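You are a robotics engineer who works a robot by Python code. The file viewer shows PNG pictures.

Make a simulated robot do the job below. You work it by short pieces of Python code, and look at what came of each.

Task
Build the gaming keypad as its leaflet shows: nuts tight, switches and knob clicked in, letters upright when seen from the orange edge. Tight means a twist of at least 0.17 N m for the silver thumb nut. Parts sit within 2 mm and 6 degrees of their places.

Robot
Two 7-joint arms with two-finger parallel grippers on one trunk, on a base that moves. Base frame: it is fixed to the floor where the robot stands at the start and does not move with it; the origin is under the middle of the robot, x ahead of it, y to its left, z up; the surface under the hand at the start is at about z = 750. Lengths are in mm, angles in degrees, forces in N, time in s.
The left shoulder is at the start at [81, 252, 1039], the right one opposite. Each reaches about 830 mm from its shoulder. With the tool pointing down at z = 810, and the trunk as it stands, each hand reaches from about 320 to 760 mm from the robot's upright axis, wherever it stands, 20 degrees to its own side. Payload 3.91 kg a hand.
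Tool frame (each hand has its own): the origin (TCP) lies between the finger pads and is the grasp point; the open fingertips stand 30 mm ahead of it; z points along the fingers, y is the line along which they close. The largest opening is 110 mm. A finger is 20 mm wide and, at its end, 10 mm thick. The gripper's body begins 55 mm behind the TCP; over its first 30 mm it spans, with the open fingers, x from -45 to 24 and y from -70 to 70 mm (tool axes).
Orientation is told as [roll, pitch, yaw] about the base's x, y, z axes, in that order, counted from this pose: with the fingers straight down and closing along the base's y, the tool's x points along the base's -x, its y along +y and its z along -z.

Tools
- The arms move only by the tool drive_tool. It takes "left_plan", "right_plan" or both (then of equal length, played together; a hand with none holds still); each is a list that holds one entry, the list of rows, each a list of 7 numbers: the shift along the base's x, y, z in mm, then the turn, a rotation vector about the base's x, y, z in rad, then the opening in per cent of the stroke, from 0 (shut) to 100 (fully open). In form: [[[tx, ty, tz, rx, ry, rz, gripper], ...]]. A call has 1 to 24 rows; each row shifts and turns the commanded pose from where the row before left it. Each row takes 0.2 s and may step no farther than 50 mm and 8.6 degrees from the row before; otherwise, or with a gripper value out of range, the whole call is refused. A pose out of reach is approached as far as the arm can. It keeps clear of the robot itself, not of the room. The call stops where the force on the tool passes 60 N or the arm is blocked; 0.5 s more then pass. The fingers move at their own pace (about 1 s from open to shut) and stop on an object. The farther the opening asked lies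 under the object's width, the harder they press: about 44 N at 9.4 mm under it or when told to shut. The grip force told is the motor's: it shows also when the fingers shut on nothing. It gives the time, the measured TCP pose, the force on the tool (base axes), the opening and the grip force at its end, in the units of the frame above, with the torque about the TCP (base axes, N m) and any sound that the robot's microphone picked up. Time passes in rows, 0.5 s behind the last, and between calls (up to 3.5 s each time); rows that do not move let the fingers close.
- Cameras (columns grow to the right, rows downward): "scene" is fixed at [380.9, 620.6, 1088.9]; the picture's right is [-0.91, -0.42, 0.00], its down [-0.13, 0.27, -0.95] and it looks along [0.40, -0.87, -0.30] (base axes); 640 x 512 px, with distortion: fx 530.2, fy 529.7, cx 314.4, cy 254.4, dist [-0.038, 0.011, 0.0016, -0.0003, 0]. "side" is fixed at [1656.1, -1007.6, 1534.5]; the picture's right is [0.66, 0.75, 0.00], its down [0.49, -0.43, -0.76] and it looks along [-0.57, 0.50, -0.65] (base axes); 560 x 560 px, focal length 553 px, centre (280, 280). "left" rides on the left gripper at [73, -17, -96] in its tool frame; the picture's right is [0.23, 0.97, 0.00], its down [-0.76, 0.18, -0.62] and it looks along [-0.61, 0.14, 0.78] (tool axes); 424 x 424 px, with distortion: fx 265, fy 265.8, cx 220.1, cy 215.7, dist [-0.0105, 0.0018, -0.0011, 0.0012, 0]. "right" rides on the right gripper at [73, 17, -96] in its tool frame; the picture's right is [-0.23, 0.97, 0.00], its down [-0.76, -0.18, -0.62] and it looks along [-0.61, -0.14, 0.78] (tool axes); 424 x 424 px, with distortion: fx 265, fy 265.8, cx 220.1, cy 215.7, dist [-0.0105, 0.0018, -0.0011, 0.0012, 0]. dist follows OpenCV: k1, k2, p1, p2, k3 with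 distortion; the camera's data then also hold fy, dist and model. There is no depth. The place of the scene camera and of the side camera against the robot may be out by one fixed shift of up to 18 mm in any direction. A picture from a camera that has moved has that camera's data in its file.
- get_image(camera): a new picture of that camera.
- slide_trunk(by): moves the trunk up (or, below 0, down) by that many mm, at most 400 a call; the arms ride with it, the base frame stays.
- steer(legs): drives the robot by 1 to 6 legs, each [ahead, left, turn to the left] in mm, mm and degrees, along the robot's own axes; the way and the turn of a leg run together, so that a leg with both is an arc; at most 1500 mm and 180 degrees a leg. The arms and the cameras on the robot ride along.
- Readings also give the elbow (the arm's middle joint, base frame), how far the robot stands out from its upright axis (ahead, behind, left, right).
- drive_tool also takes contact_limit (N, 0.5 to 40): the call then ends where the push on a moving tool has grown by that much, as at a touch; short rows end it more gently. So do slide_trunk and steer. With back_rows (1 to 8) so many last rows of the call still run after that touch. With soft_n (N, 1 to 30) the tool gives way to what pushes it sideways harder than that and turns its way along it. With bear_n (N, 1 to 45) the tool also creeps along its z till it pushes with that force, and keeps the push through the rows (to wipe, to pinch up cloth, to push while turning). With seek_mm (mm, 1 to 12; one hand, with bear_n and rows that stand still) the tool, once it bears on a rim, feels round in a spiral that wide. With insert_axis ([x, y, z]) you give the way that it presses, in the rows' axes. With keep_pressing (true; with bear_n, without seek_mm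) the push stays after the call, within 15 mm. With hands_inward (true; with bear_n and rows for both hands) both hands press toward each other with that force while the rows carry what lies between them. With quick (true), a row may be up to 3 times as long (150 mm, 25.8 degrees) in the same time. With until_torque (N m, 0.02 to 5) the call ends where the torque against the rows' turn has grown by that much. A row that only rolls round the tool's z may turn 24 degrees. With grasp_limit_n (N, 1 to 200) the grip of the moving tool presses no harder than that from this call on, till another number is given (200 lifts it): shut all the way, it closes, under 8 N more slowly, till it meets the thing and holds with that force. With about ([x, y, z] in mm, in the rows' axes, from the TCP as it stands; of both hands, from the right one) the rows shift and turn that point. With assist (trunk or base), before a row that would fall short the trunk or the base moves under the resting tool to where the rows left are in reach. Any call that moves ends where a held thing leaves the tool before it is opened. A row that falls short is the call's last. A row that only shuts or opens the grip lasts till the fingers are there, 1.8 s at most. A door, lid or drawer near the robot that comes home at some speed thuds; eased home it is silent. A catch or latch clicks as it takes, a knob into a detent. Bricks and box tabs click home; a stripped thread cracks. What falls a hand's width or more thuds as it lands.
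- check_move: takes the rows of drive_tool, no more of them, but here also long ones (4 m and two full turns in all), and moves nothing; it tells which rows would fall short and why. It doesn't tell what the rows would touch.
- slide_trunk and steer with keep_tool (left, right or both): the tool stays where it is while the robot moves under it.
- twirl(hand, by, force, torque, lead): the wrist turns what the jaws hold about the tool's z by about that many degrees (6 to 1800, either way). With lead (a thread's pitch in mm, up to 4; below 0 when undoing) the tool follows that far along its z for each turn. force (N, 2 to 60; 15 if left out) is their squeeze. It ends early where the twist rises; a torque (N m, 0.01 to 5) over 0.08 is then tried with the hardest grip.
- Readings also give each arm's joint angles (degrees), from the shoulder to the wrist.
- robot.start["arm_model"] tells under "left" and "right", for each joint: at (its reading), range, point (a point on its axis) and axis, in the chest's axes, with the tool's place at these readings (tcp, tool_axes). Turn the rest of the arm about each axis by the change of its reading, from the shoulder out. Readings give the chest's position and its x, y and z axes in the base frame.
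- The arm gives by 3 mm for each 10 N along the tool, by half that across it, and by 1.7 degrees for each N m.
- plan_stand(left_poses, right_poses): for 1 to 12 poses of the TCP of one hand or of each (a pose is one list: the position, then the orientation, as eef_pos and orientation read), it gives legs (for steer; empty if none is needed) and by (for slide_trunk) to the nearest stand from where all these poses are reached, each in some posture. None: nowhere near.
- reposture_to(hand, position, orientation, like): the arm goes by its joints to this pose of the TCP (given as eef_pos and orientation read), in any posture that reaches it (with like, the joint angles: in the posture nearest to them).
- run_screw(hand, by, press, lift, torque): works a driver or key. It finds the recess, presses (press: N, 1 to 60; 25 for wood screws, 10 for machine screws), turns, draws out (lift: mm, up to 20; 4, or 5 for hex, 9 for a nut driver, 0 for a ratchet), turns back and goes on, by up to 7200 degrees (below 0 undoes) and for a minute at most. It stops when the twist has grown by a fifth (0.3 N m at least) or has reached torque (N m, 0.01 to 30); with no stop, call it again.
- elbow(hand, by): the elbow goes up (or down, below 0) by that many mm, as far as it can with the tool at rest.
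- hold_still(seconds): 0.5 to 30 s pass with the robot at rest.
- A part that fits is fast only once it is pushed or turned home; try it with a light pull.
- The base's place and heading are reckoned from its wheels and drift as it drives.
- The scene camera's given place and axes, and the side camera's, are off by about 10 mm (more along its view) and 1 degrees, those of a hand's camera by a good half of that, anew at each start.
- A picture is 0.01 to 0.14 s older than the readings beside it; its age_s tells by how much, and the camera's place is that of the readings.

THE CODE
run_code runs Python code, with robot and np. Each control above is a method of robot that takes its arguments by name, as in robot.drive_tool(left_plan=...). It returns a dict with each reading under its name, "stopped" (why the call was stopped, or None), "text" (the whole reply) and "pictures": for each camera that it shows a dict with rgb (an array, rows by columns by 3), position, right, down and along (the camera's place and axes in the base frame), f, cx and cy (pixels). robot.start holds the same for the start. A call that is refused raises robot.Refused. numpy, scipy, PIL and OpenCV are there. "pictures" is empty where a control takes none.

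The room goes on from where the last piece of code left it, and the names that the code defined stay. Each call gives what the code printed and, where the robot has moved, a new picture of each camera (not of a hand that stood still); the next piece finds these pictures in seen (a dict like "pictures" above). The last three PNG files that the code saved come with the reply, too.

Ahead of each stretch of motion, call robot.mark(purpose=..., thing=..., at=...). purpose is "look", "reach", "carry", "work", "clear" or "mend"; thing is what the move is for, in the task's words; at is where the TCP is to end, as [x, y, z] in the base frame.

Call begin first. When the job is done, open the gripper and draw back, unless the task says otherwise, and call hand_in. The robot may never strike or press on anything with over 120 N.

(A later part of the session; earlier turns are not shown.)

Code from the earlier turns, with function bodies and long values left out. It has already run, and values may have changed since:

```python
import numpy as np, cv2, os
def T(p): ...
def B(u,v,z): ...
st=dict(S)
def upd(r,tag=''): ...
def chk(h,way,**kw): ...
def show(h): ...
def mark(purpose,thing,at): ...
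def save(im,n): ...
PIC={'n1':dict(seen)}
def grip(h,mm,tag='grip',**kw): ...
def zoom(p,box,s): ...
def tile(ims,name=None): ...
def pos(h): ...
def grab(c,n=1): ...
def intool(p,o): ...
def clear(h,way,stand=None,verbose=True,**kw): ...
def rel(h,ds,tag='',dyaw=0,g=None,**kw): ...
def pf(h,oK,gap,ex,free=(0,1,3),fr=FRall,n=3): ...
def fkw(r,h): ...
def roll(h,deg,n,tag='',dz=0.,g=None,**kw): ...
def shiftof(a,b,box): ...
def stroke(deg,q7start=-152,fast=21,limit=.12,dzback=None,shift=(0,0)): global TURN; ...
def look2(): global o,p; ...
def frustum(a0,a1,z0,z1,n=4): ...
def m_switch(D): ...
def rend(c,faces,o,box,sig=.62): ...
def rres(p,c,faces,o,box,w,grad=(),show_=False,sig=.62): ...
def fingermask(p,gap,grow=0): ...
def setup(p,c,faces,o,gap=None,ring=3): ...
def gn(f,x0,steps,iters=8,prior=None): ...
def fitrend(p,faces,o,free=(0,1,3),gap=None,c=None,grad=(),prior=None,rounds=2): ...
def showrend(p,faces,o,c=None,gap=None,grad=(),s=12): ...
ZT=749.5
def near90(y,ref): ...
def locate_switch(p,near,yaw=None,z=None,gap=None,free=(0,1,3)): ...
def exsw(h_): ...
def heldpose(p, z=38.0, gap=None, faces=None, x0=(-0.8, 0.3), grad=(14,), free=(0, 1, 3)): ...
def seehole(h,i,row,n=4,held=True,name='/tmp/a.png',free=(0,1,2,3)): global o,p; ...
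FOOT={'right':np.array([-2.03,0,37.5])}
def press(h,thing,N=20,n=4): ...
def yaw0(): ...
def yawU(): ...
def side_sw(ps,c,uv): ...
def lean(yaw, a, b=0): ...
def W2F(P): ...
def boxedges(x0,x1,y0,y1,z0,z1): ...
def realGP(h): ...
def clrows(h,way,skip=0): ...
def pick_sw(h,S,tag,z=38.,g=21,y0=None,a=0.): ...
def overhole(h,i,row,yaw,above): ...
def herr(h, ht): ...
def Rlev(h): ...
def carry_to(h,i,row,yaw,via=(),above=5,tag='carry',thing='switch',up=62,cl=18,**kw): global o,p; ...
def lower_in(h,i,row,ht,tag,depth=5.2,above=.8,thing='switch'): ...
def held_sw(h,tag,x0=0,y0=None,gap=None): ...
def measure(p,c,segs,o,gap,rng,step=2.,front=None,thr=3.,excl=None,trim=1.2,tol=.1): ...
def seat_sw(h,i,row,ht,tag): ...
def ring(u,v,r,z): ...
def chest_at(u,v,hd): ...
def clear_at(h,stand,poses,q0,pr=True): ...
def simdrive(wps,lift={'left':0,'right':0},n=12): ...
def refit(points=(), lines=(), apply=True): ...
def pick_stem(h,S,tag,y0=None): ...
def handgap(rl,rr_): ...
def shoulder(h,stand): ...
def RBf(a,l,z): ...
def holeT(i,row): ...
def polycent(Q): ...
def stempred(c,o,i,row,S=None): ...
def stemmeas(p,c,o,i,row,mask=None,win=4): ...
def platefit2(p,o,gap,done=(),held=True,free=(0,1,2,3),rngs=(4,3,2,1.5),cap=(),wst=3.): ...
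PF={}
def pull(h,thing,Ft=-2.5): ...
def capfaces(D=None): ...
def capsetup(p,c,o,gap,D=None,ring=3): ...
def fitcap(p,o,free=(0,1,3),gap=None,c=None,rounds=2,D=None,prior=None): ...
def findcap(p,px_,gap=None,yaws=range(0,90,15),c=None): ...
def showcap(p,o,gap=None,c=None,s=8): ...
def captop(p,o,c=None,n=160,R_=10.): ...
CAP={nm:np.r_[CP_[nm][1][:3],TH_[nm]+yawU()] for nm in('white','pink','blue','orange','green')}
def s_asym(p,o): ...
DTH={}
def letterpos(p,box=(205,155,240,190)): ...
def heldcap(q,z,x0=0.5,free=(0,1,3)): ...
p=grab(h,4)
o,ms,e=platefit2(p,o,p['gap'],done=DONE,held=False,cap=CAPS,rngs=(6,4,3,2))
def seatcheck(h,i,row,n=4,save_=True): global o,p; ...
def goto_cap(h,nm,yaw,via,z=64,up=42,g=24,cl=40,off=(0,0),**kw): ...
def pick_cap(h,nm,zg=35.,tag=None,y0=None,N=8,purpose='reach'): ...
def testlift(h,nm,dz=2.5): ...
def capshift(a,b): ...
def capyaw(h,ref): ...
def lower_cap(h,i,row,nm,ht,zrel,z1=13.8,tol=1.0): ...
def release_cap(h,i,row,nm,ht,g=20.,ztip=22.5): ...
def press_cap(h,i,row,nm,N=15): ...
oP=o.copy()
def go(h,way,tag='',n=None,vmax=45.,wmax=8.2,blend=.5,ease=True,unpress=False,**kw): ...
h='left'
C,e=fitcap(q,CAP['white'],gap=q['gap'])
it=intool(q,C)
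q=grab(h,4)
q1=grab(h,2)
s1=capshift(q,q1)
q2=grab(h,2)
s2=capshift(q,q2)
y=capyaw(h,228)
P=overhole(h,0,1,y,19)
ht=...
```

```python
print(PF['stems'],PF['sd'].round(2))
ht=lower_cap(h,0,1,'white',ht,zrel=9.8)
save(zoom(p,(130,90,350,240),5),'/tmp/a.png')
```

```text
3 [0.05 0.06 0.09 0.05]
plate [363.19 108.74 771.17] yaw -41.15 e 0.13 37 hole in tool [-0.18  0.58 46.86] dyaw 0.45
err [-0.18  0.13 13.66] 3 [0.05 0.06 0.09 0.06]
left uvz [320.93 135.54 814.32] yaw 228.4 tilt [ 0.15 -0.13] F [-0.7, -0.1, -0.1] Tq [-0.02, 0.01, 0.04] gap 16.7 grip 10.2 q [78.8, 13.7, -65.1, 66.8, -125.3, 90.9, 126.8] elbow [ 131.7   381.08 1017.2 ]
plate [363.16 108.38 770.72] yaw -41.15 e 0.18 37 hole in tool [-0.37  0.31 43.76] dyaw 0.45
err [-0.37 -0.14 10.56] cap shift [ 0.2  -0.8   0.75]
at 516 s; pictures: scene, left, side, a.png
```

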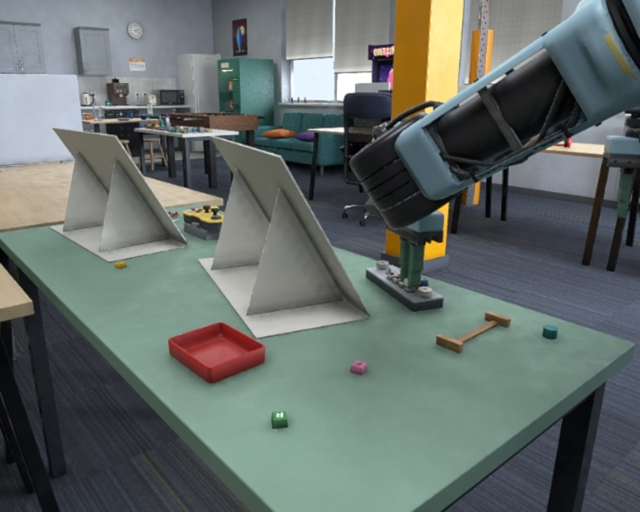

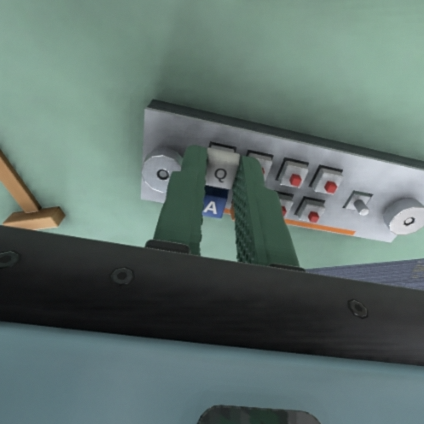

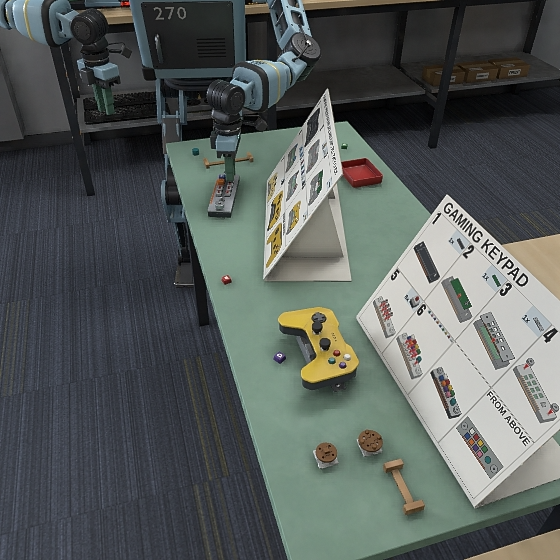

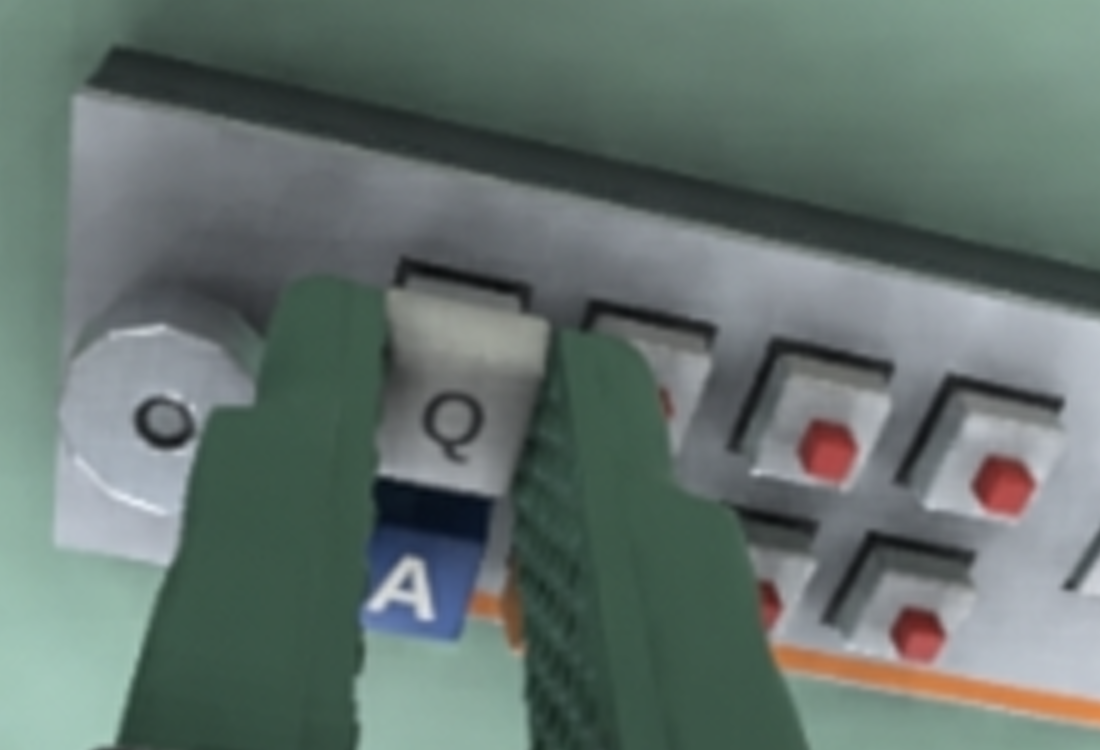

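```python
out=release_cap(h,0,1,'white',ht)
```

```text
left uvz [320.99 135.5  823.24] yaw 228.4 tilt [ 0.01 -0.14] F [0.7, 0.2, 0.5] Tq [0.0, 0.0, 0.02] gap 19.8 grip 0.0 q [79.4, 14.0, -64.8, 67.9, -125.0, 91.8, 127.2] elbow [ 135.73  379.35 1023.4 ]
plate [363.04 108.58 770.98] -41.27 cap vs hole [-0.36  1.18  9.91 -0.65  5.4 ] stems 3 hole in tool [ 0.05  0.12 52.4 ]
at 517 s; pictures: scene, left, side, a.png
```

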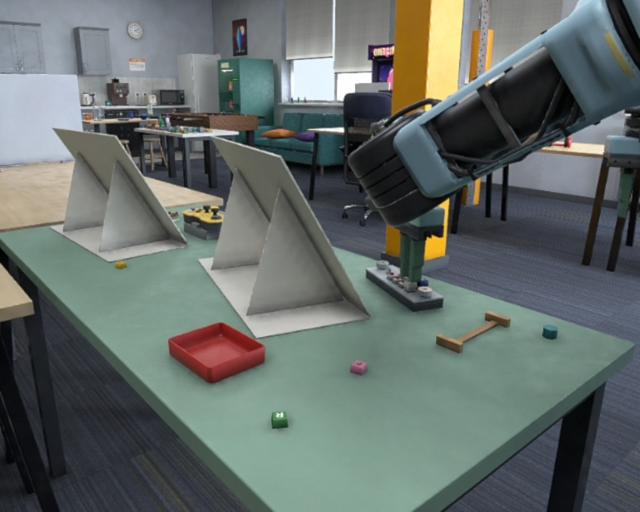

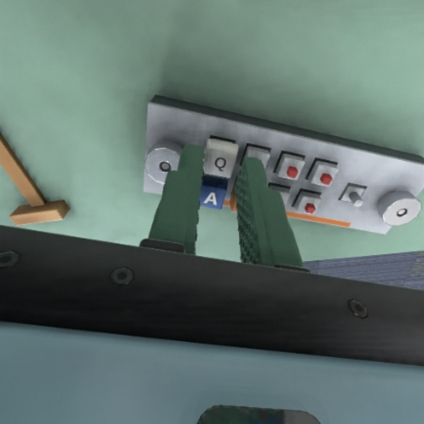

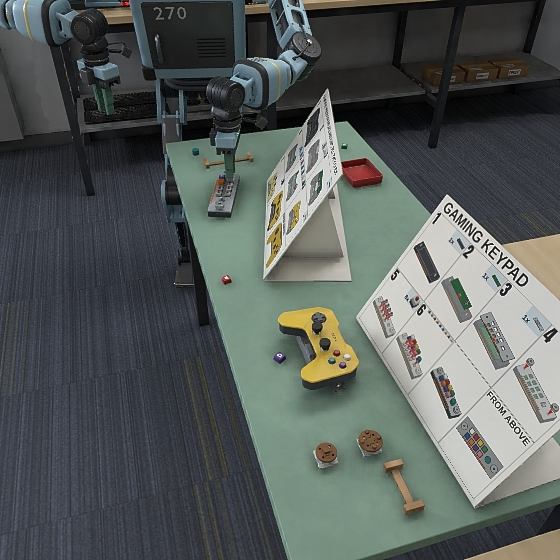

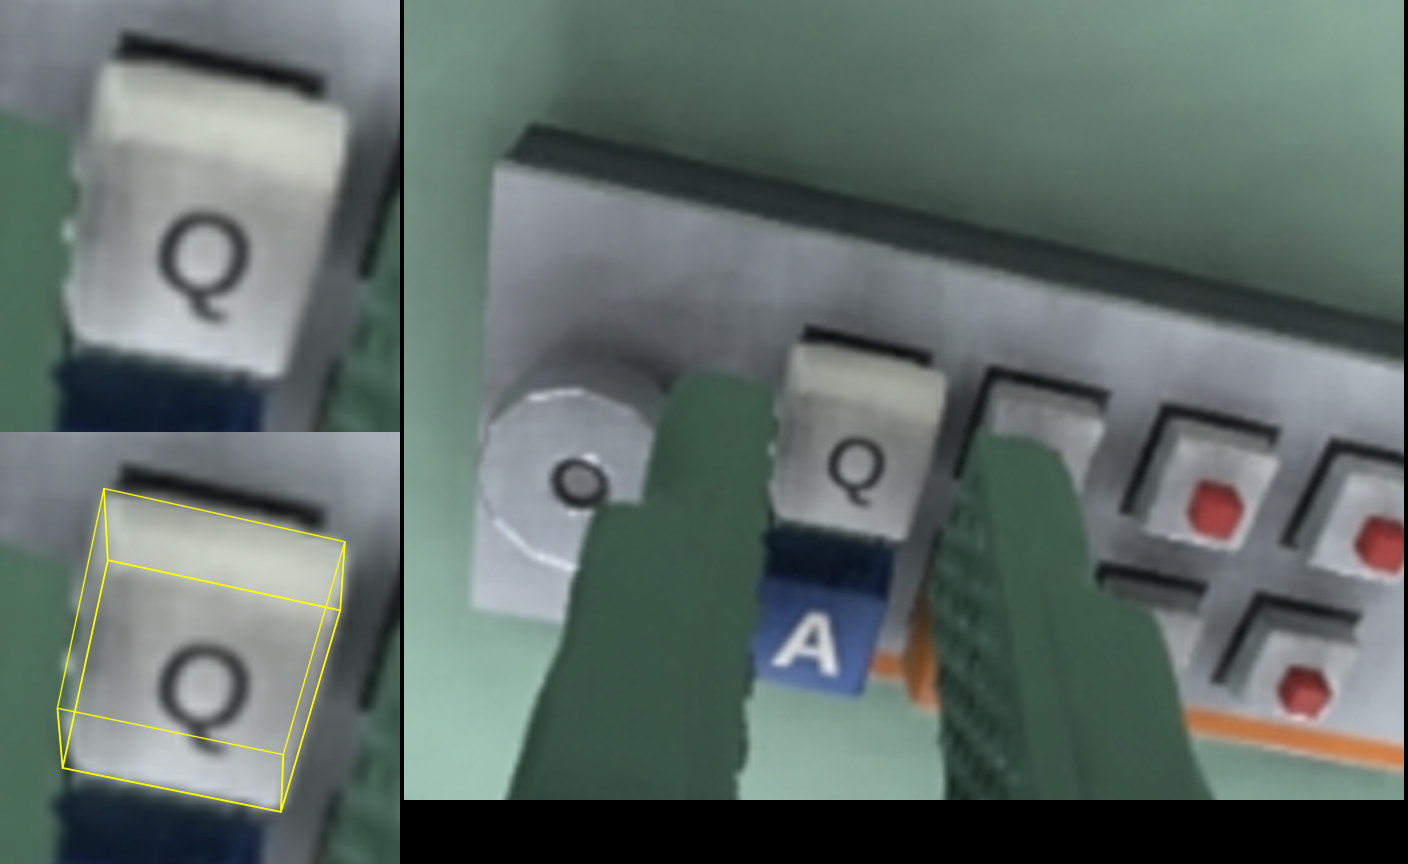

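```python
top=press_cap(h,0,1,'white')
save(zoom(p,(130,90,350,240),5),'/tmp/a.png')
```

```text
left uvz [319.48 135.1  819.61] yaw 228.4 tilt [ 0.08 -0.21] F [-0.1, 4.4, 14.9] Tq [0.16, 0.04, 0.0] gap 3.4 grip 0.1 q [79.0, 13.8, -64.9, 67.3, -125.2, 91.3, 126.9] elbow [ 130.14  381.2  1017.2 ]
plate [363.35 108.81 770.94] yaw -41.38 e 0.11 44 hole in tool [-0.14  1.09 48.18] dyaw 0.22
cap top above plate 18.18 snap False
at 520 s; pictures: scene, left, side, a.png
```

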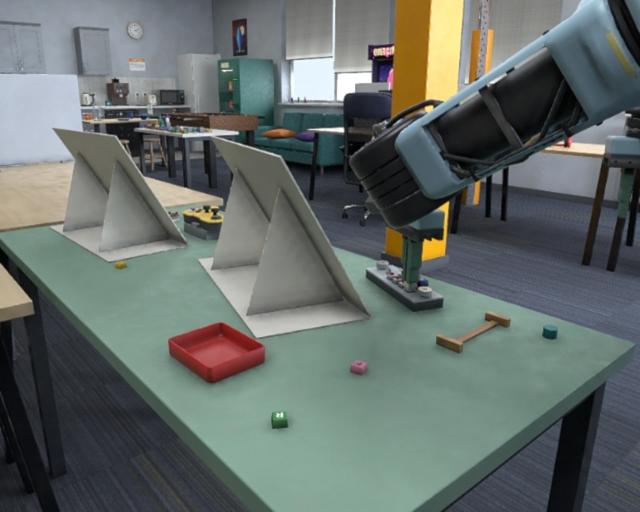

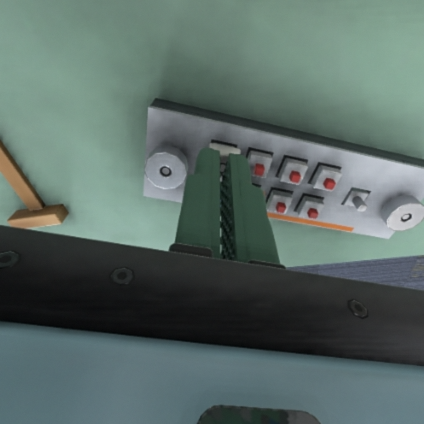

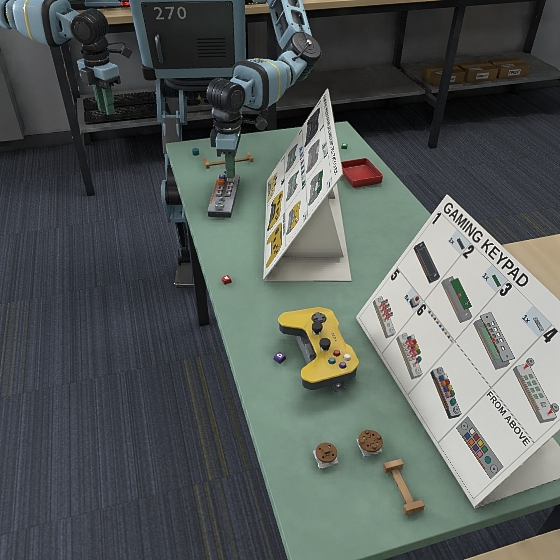

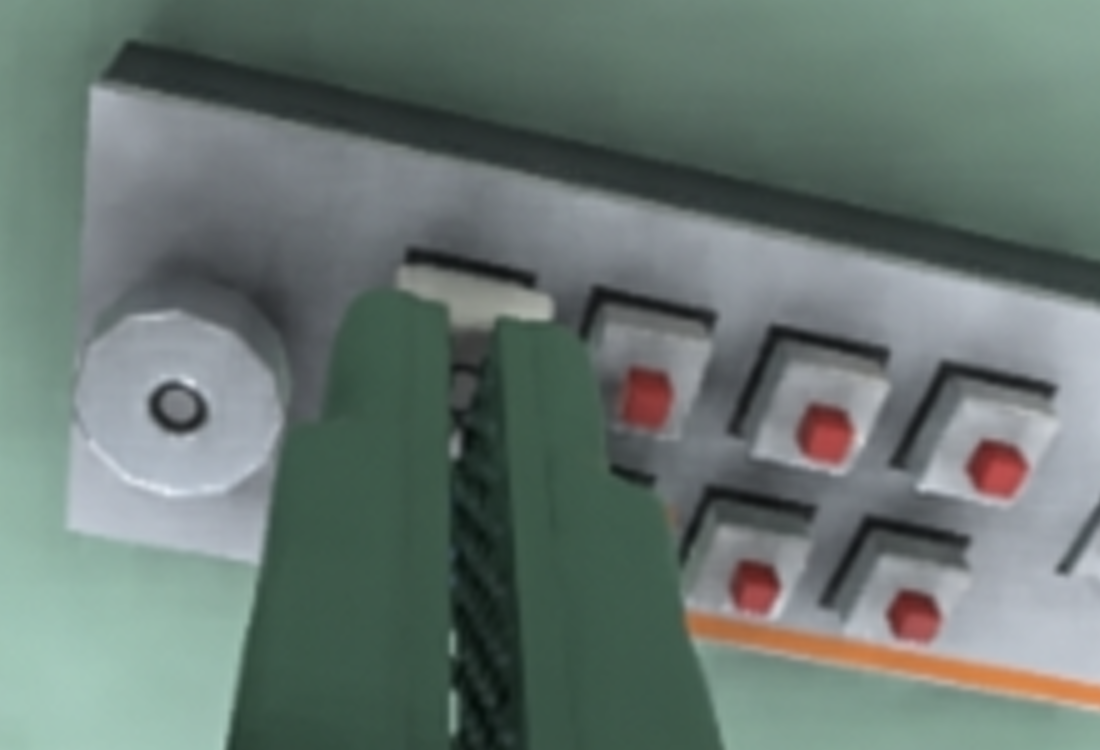

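```python
oP[:]=o
C=CAP['green'];print(T(C[:3]),C[3]-yawU())
via=[dict(p=B(215,200,880),yaw=226,tilt=[0,0,0],g=24,r=60),dict(p=B(170,440,860),yaw=218,r=40)]
w=[dict(d=[0,0,30],r=25)]+via+[dict(p=np.r_[C[:2],ZT+82],yaw=216,g=24,r=18),dict(p=np.r_[C[:2],ZT+64])]
clear(h,w);print(chk(h,w))
for y in (216,36):
    print(y,robot.check_move(left_plan=[[[*map(float,np.r_[C[:2],ZT+33]-pos(h)),0,0,float(np.radians(y-228.4)),20]]])['text'][:300])
```

```text
[174.09 517.67 749.5 ] 57.9
left clearance {'upper': (165, 0), 'elbow': (156, 0), 'fore': (106, 0), 'wrist': (107, 6), 'body': (79, 6), 'fing': (97, 5)} of 13 ik err 0.0 q [52.0, 81.0, -59.0, 113.0, -109.0, 68.0, 102.0] elbow [ -48.  691. 1129.]
every row is in reach
216 every row is in reach
36 every row is in reach
at 520 s; pictures: scene, side
```

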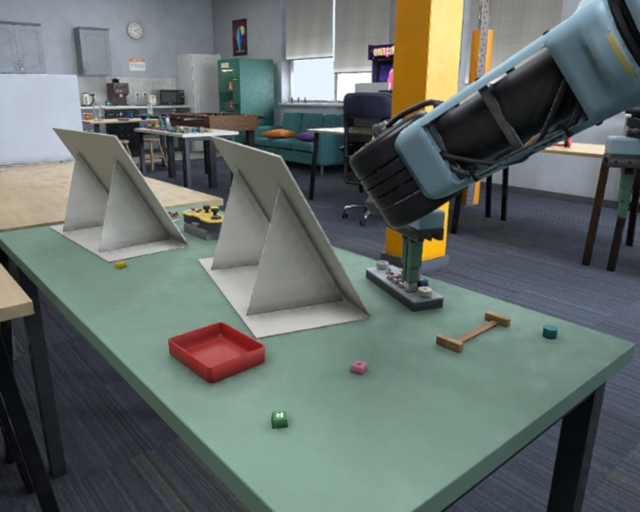

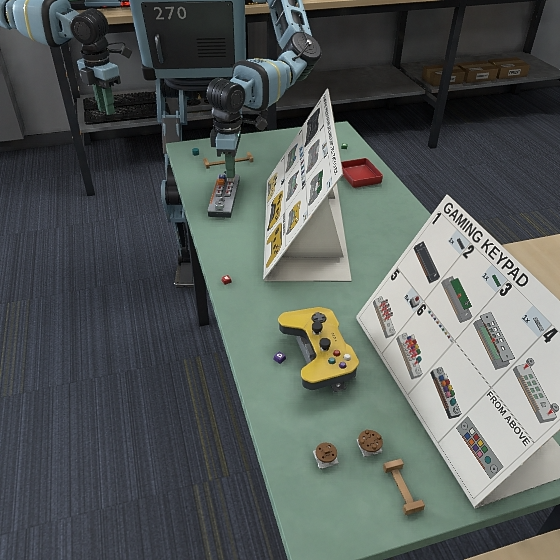

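```python
goto_cap(h,'green',216,via,z=60,up=30,unpress=True)
```

```text
left clearance {'upper': (165, 0), 'elbow': (156, 0), 'fore': (106, 0), 'wrist': (107, 6), 'body': (79, 6), 'fing': (98, 5)} of 13 ik err 0.0 q [51.0, 81.0, -59.0, 113.0, -109.0, 67.0, 102.0] elbow [ -48.  690. 1127.]
every row is in reach
left uvz [173.69 518.16 810.84] yaw 216.2 tilt [0.04 0.28] F [0.5, 0.7, -0.1] Tq [0.0, -0.04, 0.0] gap 24.1 grip 0.1 q [47.4, 80.9, -54.0, 112.5, -109.2, 68.3, 101.2] elbow [ -50.91  688.06 1121.6 ]
[173.68 518.73 749.5 ] table theta 58.7 e 4.7 [ 0.01 -0.41 61.04]
at 523 s; pictures: scene, left, side, a.png
```

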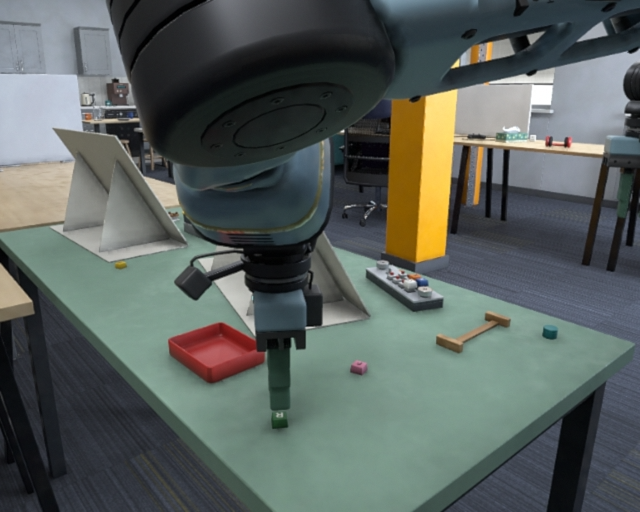

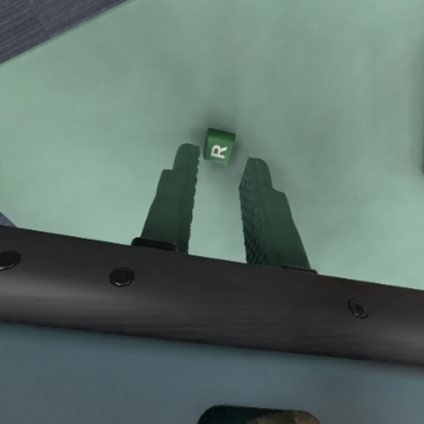

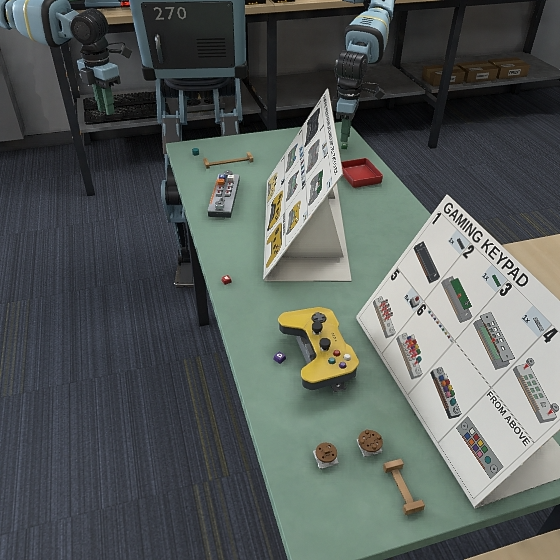

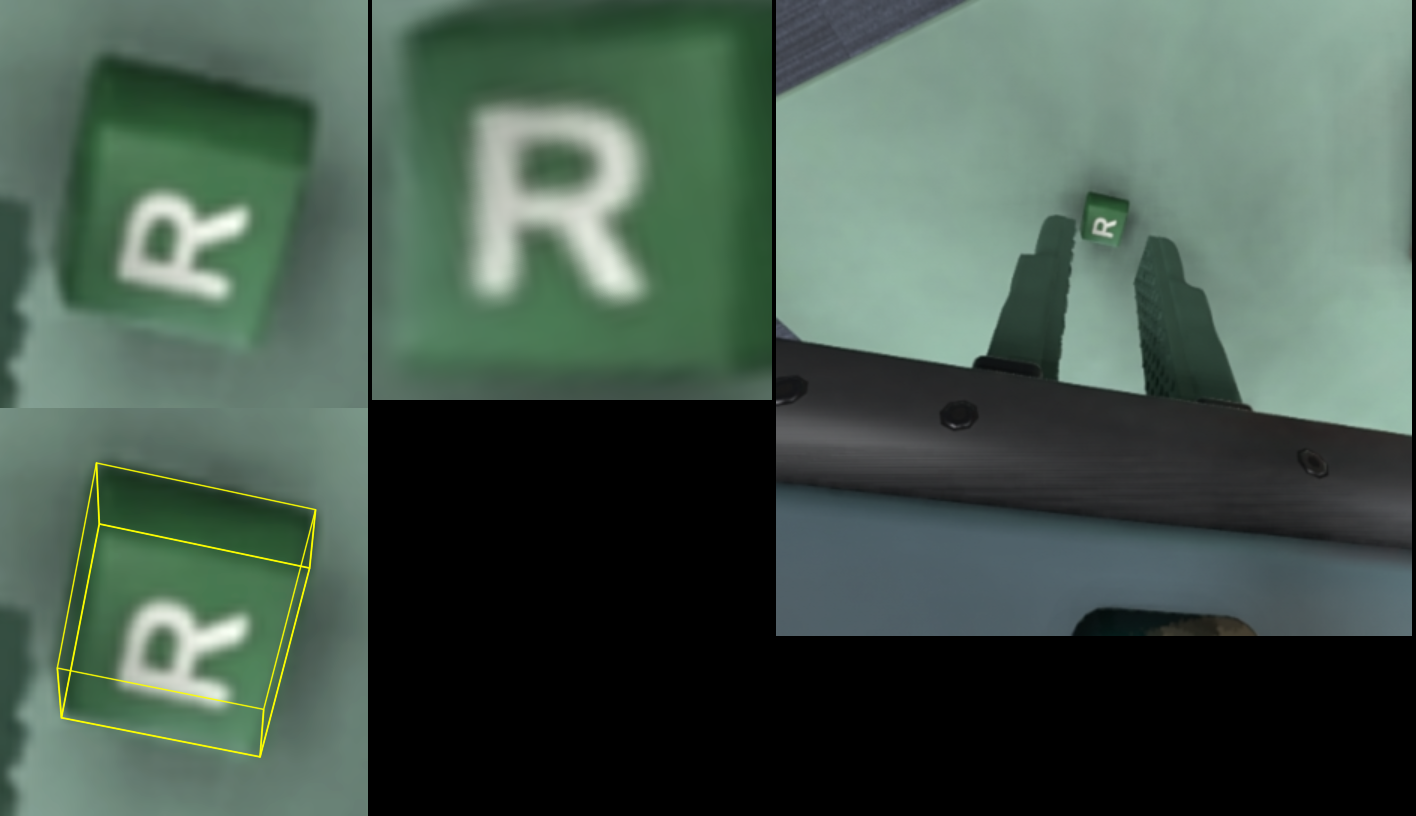

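```python
def brisk(h,nm,dz=12):
    q=PIC[nm+'_held'];g0=st[h+'_finger_gap']
    mark('carry',nm+' keycap',pos(h)+[0,0,dz]);rel(h,[[0,0,dz]],nm+'_lift');show(h)
    q1=grab(h,3);PIC[nm+'_up']=q1;s=capshift(q,q1);print('shift',s.round(2),'gap',g0,st[h+'_finger_gap'])
    tile([zoom(x,(185,125,265,215),6) for x in(PIC[nm+'_open'],q,q1)],'/tmp/a.png')
    return abs(s[1])<.5 and abs(s[0])<.5 and g0-st[h+'_finger_gap']<.25
f=pick_cap(h,'green',zg=33.2);print(f,DTH)
if f is not None: print(brisk(h,'green'))
```

```text
in tool [-0.18  1.64 32.92] free z [-0.13  1.78 32.73] dyaw 0.8 F [0.5, -0.4, -0.9]
left uvz [173.07 518.77 782.56] yaw 216.8 tilt [-0.04 -0.28] F [0.0, 0.5, 1.2] Tq [0.02, 0.02, 0.02] gap 16.5 grip 10.9 q [45.3, 78.7, -55.2, 110.1, -112.4, 65.3, 101.9] elbow [ -48.53  687.5  1111.1 ]
held [-0.05  1.86 32.92  0.94]
[-0.18  0.45 32.92] {'left': np.float64(-180.0)}
left uvz [173.17 518.92 794.28] yaw 216.8 tilt [-0.06 -0.42] F [0.2, -0.3, 0.9] Tq [0.01, 0.02, 0.01] gap 16.5 grip 11.1 q [45.7, 79.8, -54.6, 111.5, -111.5, 66.1, 102.1] elbow [ -48.07  690.92 1117.4 ]
shift [0.   0.   0.99] gap 16.5 16.5
True
at 526 s; pictures: scene, left, side, a.png
```

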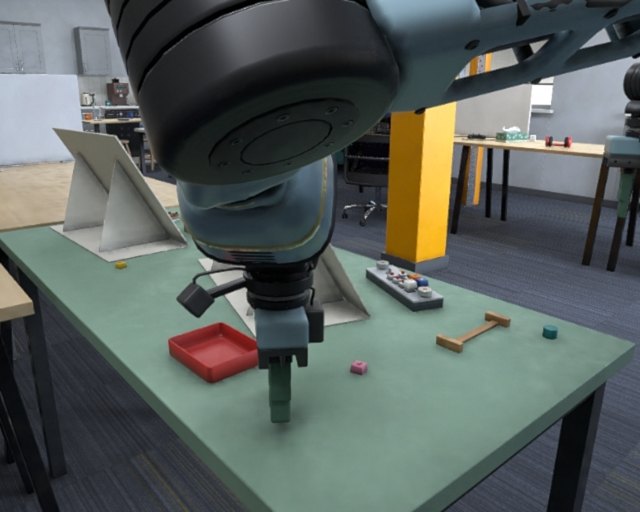

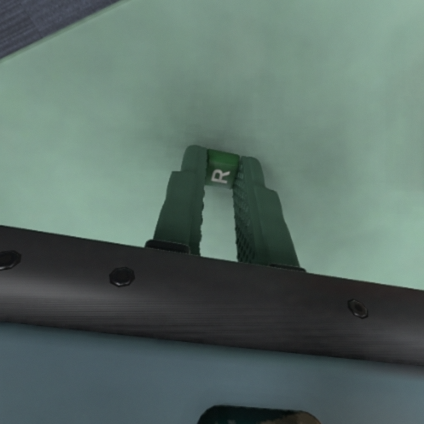

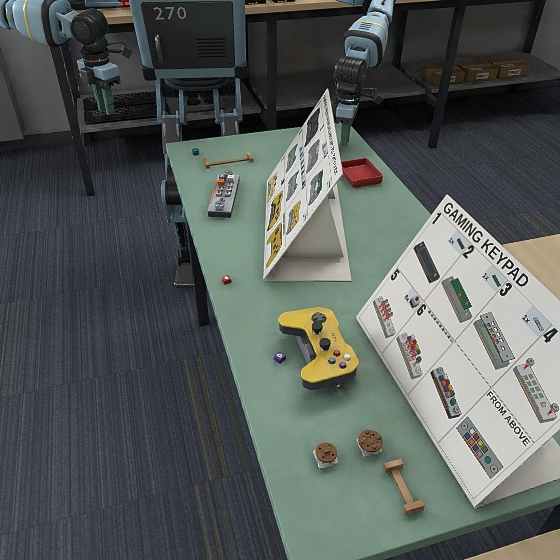

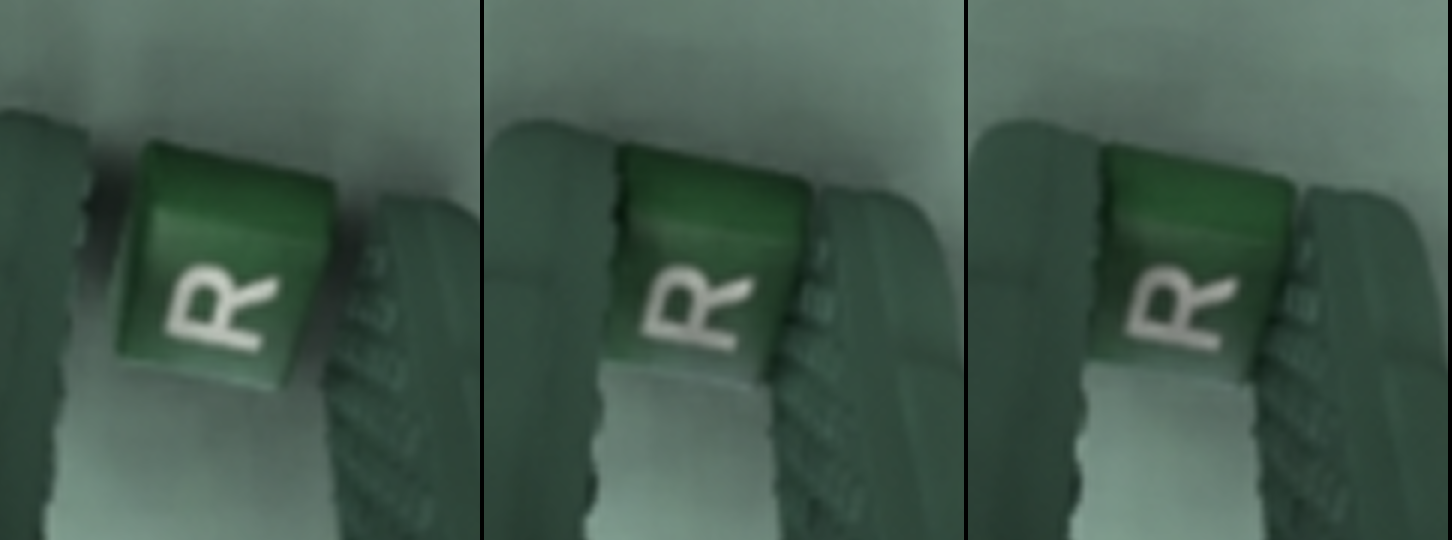

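```python
y=capyaw(h,140);print(y)
via=[dict(p=B(175,400,860),yaw=195,tilt=[0,0,0],r=50),dict(p=B(235,190,865),yaw=160,r=60)]
ht=carry_to(h,3,1,y,via=via,above=19,tag='green_over',thing='green keycap',up=30,cl=35)
print(capshift(PIC['green_held'],p).round(2),PF['stems'],PF['sd'].round(2))
```

```text
138.61581519828405
left clearance {'upper': (157, 10), 'elbow': (148, 10), 'fore': (102, 10), 'wrist': (99, 5), 'body': (51, 6), 'fing': (91, 8)} of 14 ik err 0.0 q [89.0, 1.0, -70.0, 35.0, -118.0, 82.0, 23.0] elbow [ 145.  300. 1069.]
every row is in reach
left uvz [382.63 114.52 823.52] yaw 138.7 tilt [0.13 0.15] F [0.0, 0.6, -0.2] Tq [0.0, 0.01, 0.02] gap 16.5 grip 10.9 q [89.3, 0.9, -71.0, 34.5, -117.4, 82.2, 23.2] elbow [ 142.31  299.57 1068.8 ]
plate [362.48 108.56 771.21] yaw -41.49 e 0.05 59 hole in tool [ 0.61  1.25 51.4 ] dyaw -0.19
err [ 0.79  0.8  18.48]
[0.   0.   0.84] 0 [0.07 0.05 0.14 0.07]
at 529 s; pictures: scene, left, side, a.png
```

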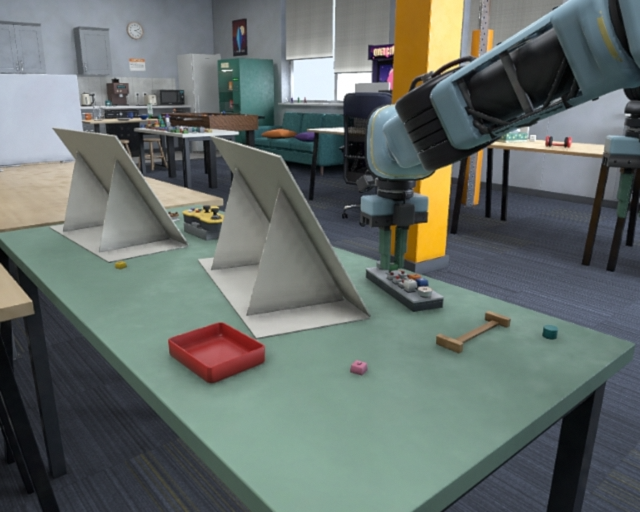

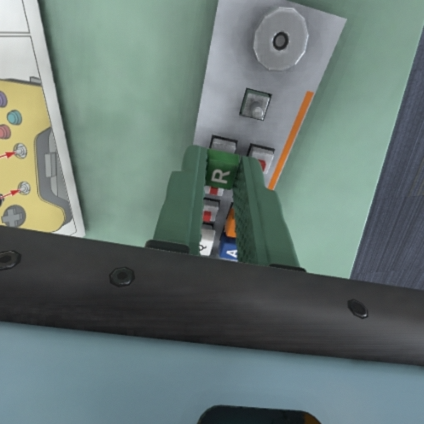

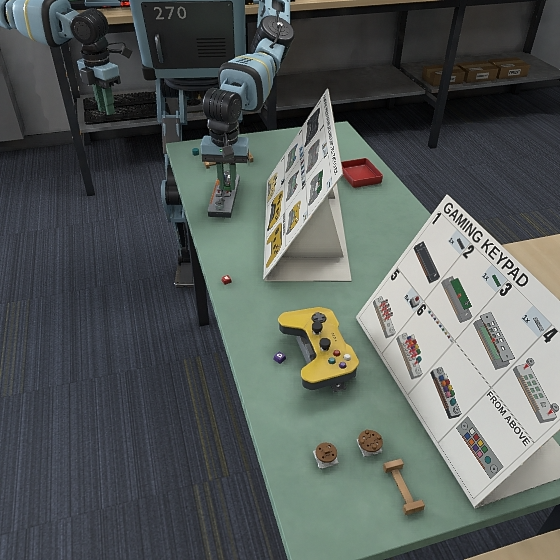

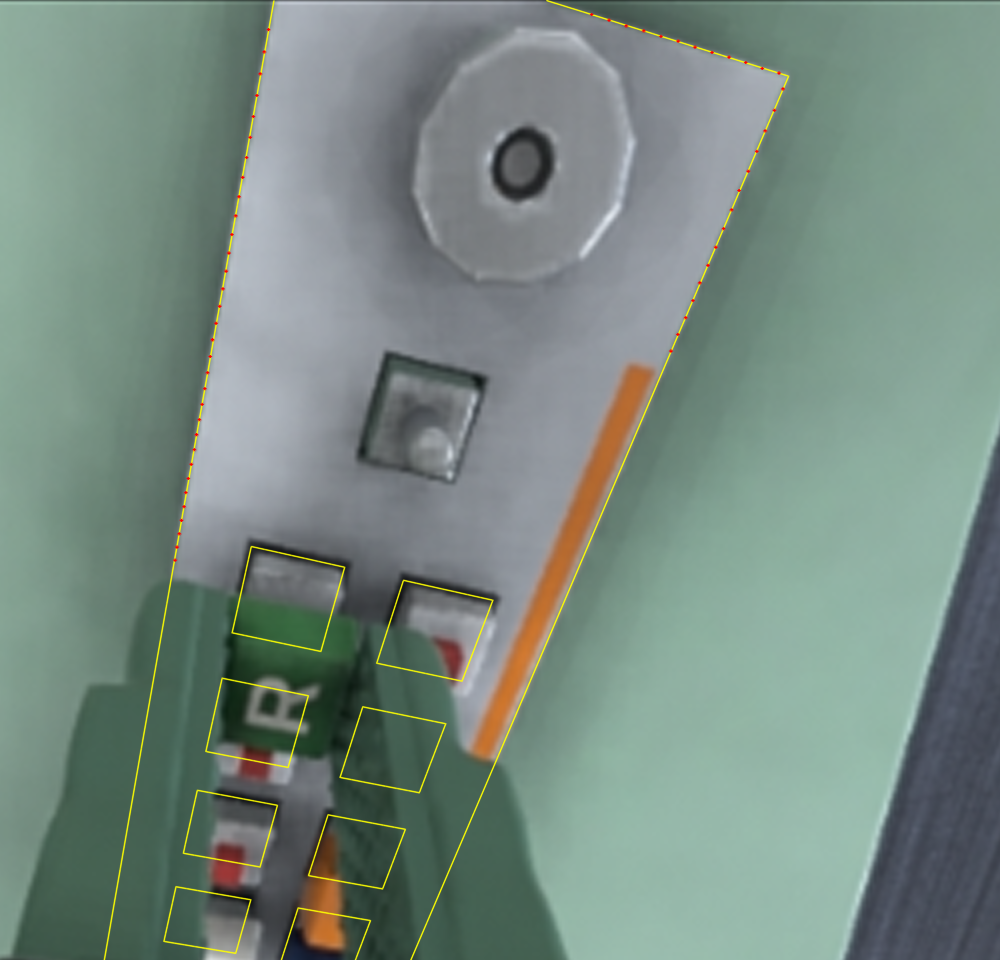

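```python
ht=lower_cap(h,3,1,'green',ht,zrel=9.8)
save(zoom(p,(130,70,350,260),5),'/tmp/a.png')
```

```text
plate [362.53 108.03 771.11] yaw -41.49 e 0.05 58 hole in tool [ 0.34  1.15 46.65] dyaw -0.19
err [ 0.52  0.7  13.74] 0 [0.07 0.05 0.14 0.08]
STOPPED: stopped in row 4 (left hand): the force on the tool changed by as much as was asked; the commanded pose now lies on the row's line, as far along as the tool got
left uvz [383.28 112.75 814.99] yaw 138.7 tilt [0.14 0.01] F [1.0, 0.7, 0.8] Tq [0.05, -0.01, -0.03] gap 16.5 grip 11.1 q [89.1, -0.4, -71.1, 31.7, -117.5, 80.8, 22.1] elbow [ 140.48  293.12 1069.  ]
plate [361.95 108.33 771.24] yaw -41.55 e 0.06 59 hole in tool [-0.65 -0.15 43.89] dyaw -0.25
err [-0.47 -0.6  10.97] cap shift [0.   0.   0.87]
at 531 s; pictures: scene, left, side, a.png
```

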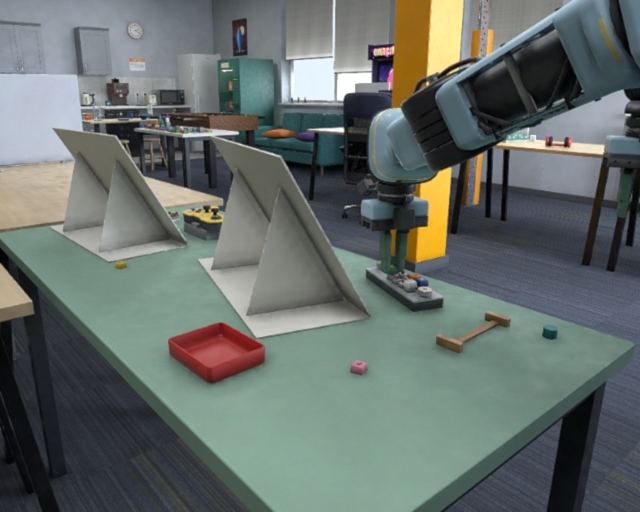

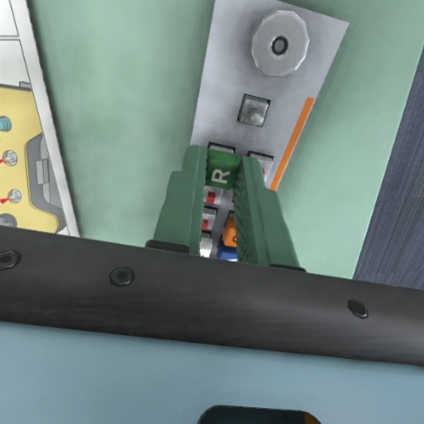

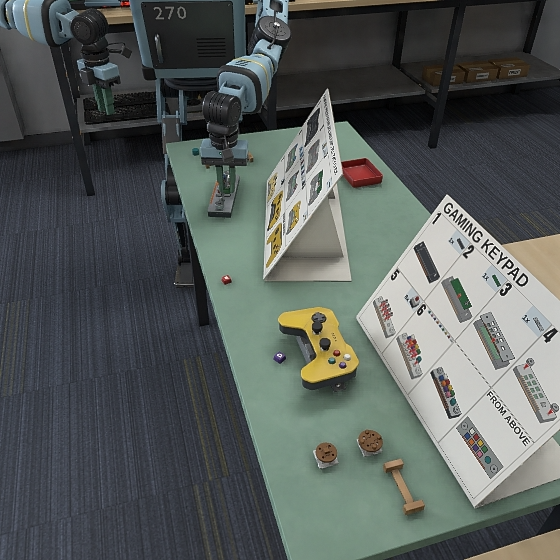

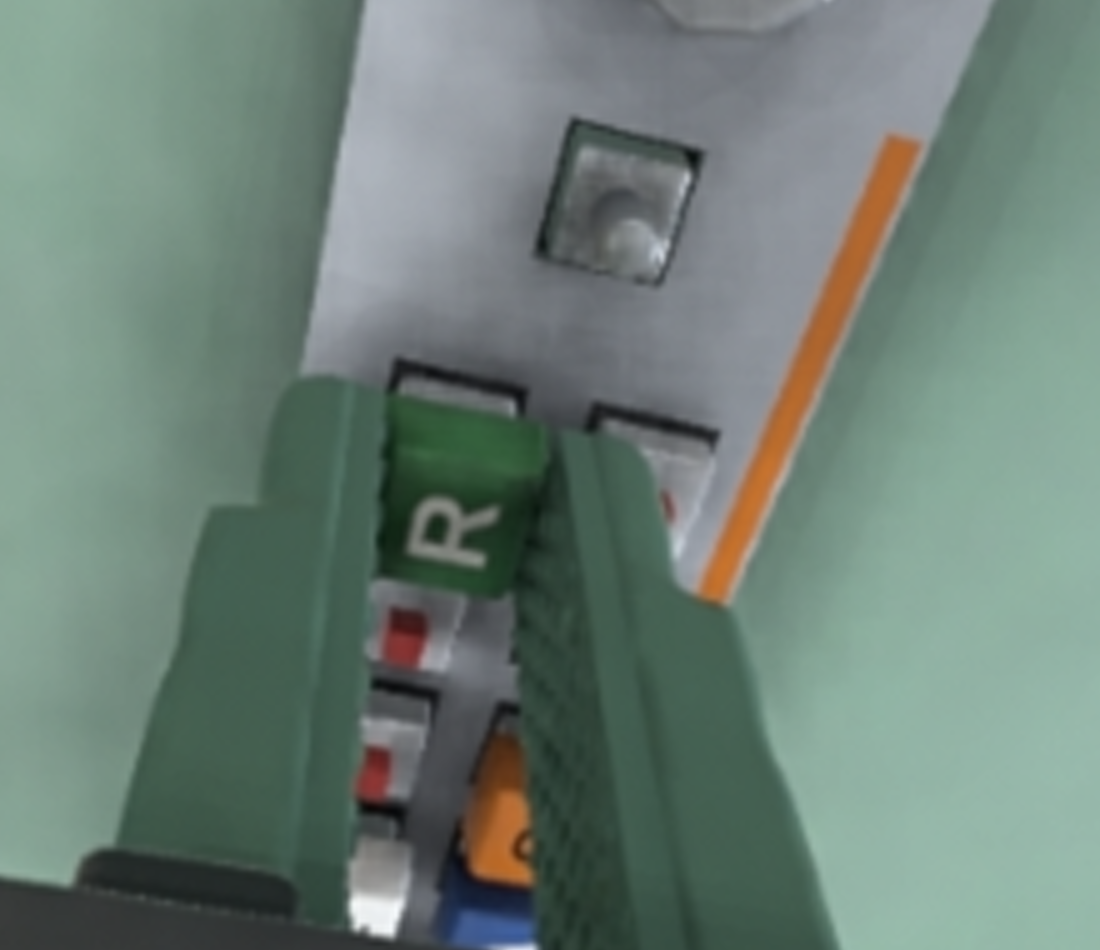

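```python
e=herr(h,ht);l=Rlev(h)@np.r_[e[:2]*.7,0]
mark('carry','green keycap',pos(h)+l+[0,0,-1.3])
r=rel(h,[l+[0,0,-.2],[0,0,-1.1]],'green_in2',contact_limit=2.5);show(h)
ht=seehole(h,3,1,name=None);e=herr(h,ht);print(e.round(2),capshift(PIC['green_held'],p).round(2))
if e[2]<10.7 and st[h+'_force'][2]<2: out=release_cap(h,3,1,'green',ht)
```

```text
left uvz [383.11 113.1  814.23] yaw 138.7 tilt [0.14 0.01] F [-0.6, -0.3, 1.4] Tq [0.01, 0.0, 0.03] gap 16.5 grip 10.8 q [89.1, -0.5, -71.1, 31.6, -117.4, 80.8, 22.1] elbow [ 140.93  292.55 1070.3 ]
plate [361.86 108.65 770.38] yaw -41.56 e 0.06 60 hole in tool [-0.69 -0.12 43.85] dyaw -0.26
[-0.51 -0.57 10.93] [0.   0.   0.88]
at 532 s; pictures: scene, side
```

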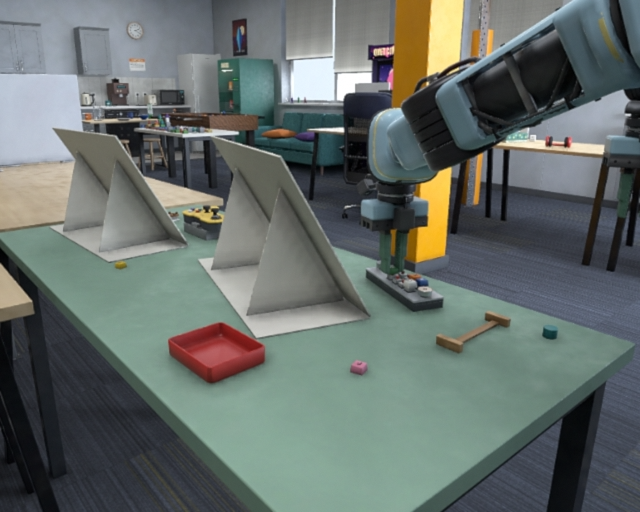

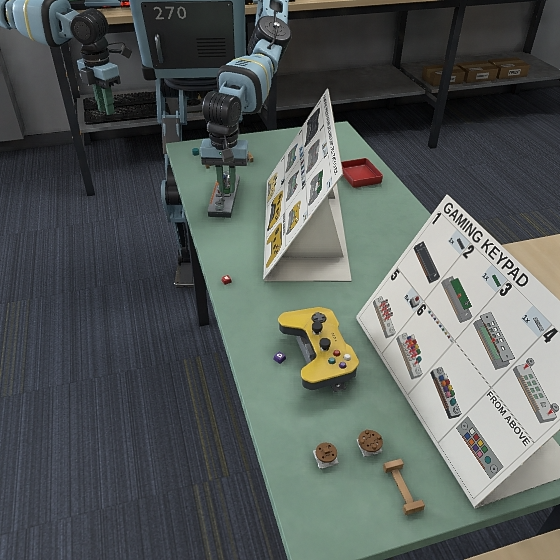

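```python
mark('carry','green keycap',pos(h)+[0,0,-1.3])
rel(h,[[0,0,2.]],'green_ease');
ht=seehole(h,3,1,name=None);e=herr(h,ht);print(e.round(2));show(h)
```

```text
plate [361.8  108.42 771.94] yaw -41.49 e 0.05 60 hole in tool [-0.58  0.03 43.74] dyaw -0.29
[-0.4  -0.42 10.82]
left uvz [383.15 113.03 815.68] yaw 138.8 tilt [0.26 0.3 ] F [-2.0, 1.6, 0.9] Tq [0.07, 0.06, 0.01] gap 16.5 grip 10.9 q [89.2, -0.8, -71.1, 31.0, -117.4, 80.8, 21.8] elbow [ 139.76  289.81 1068.6 ]
at 532 s; pictures: scene, side
```

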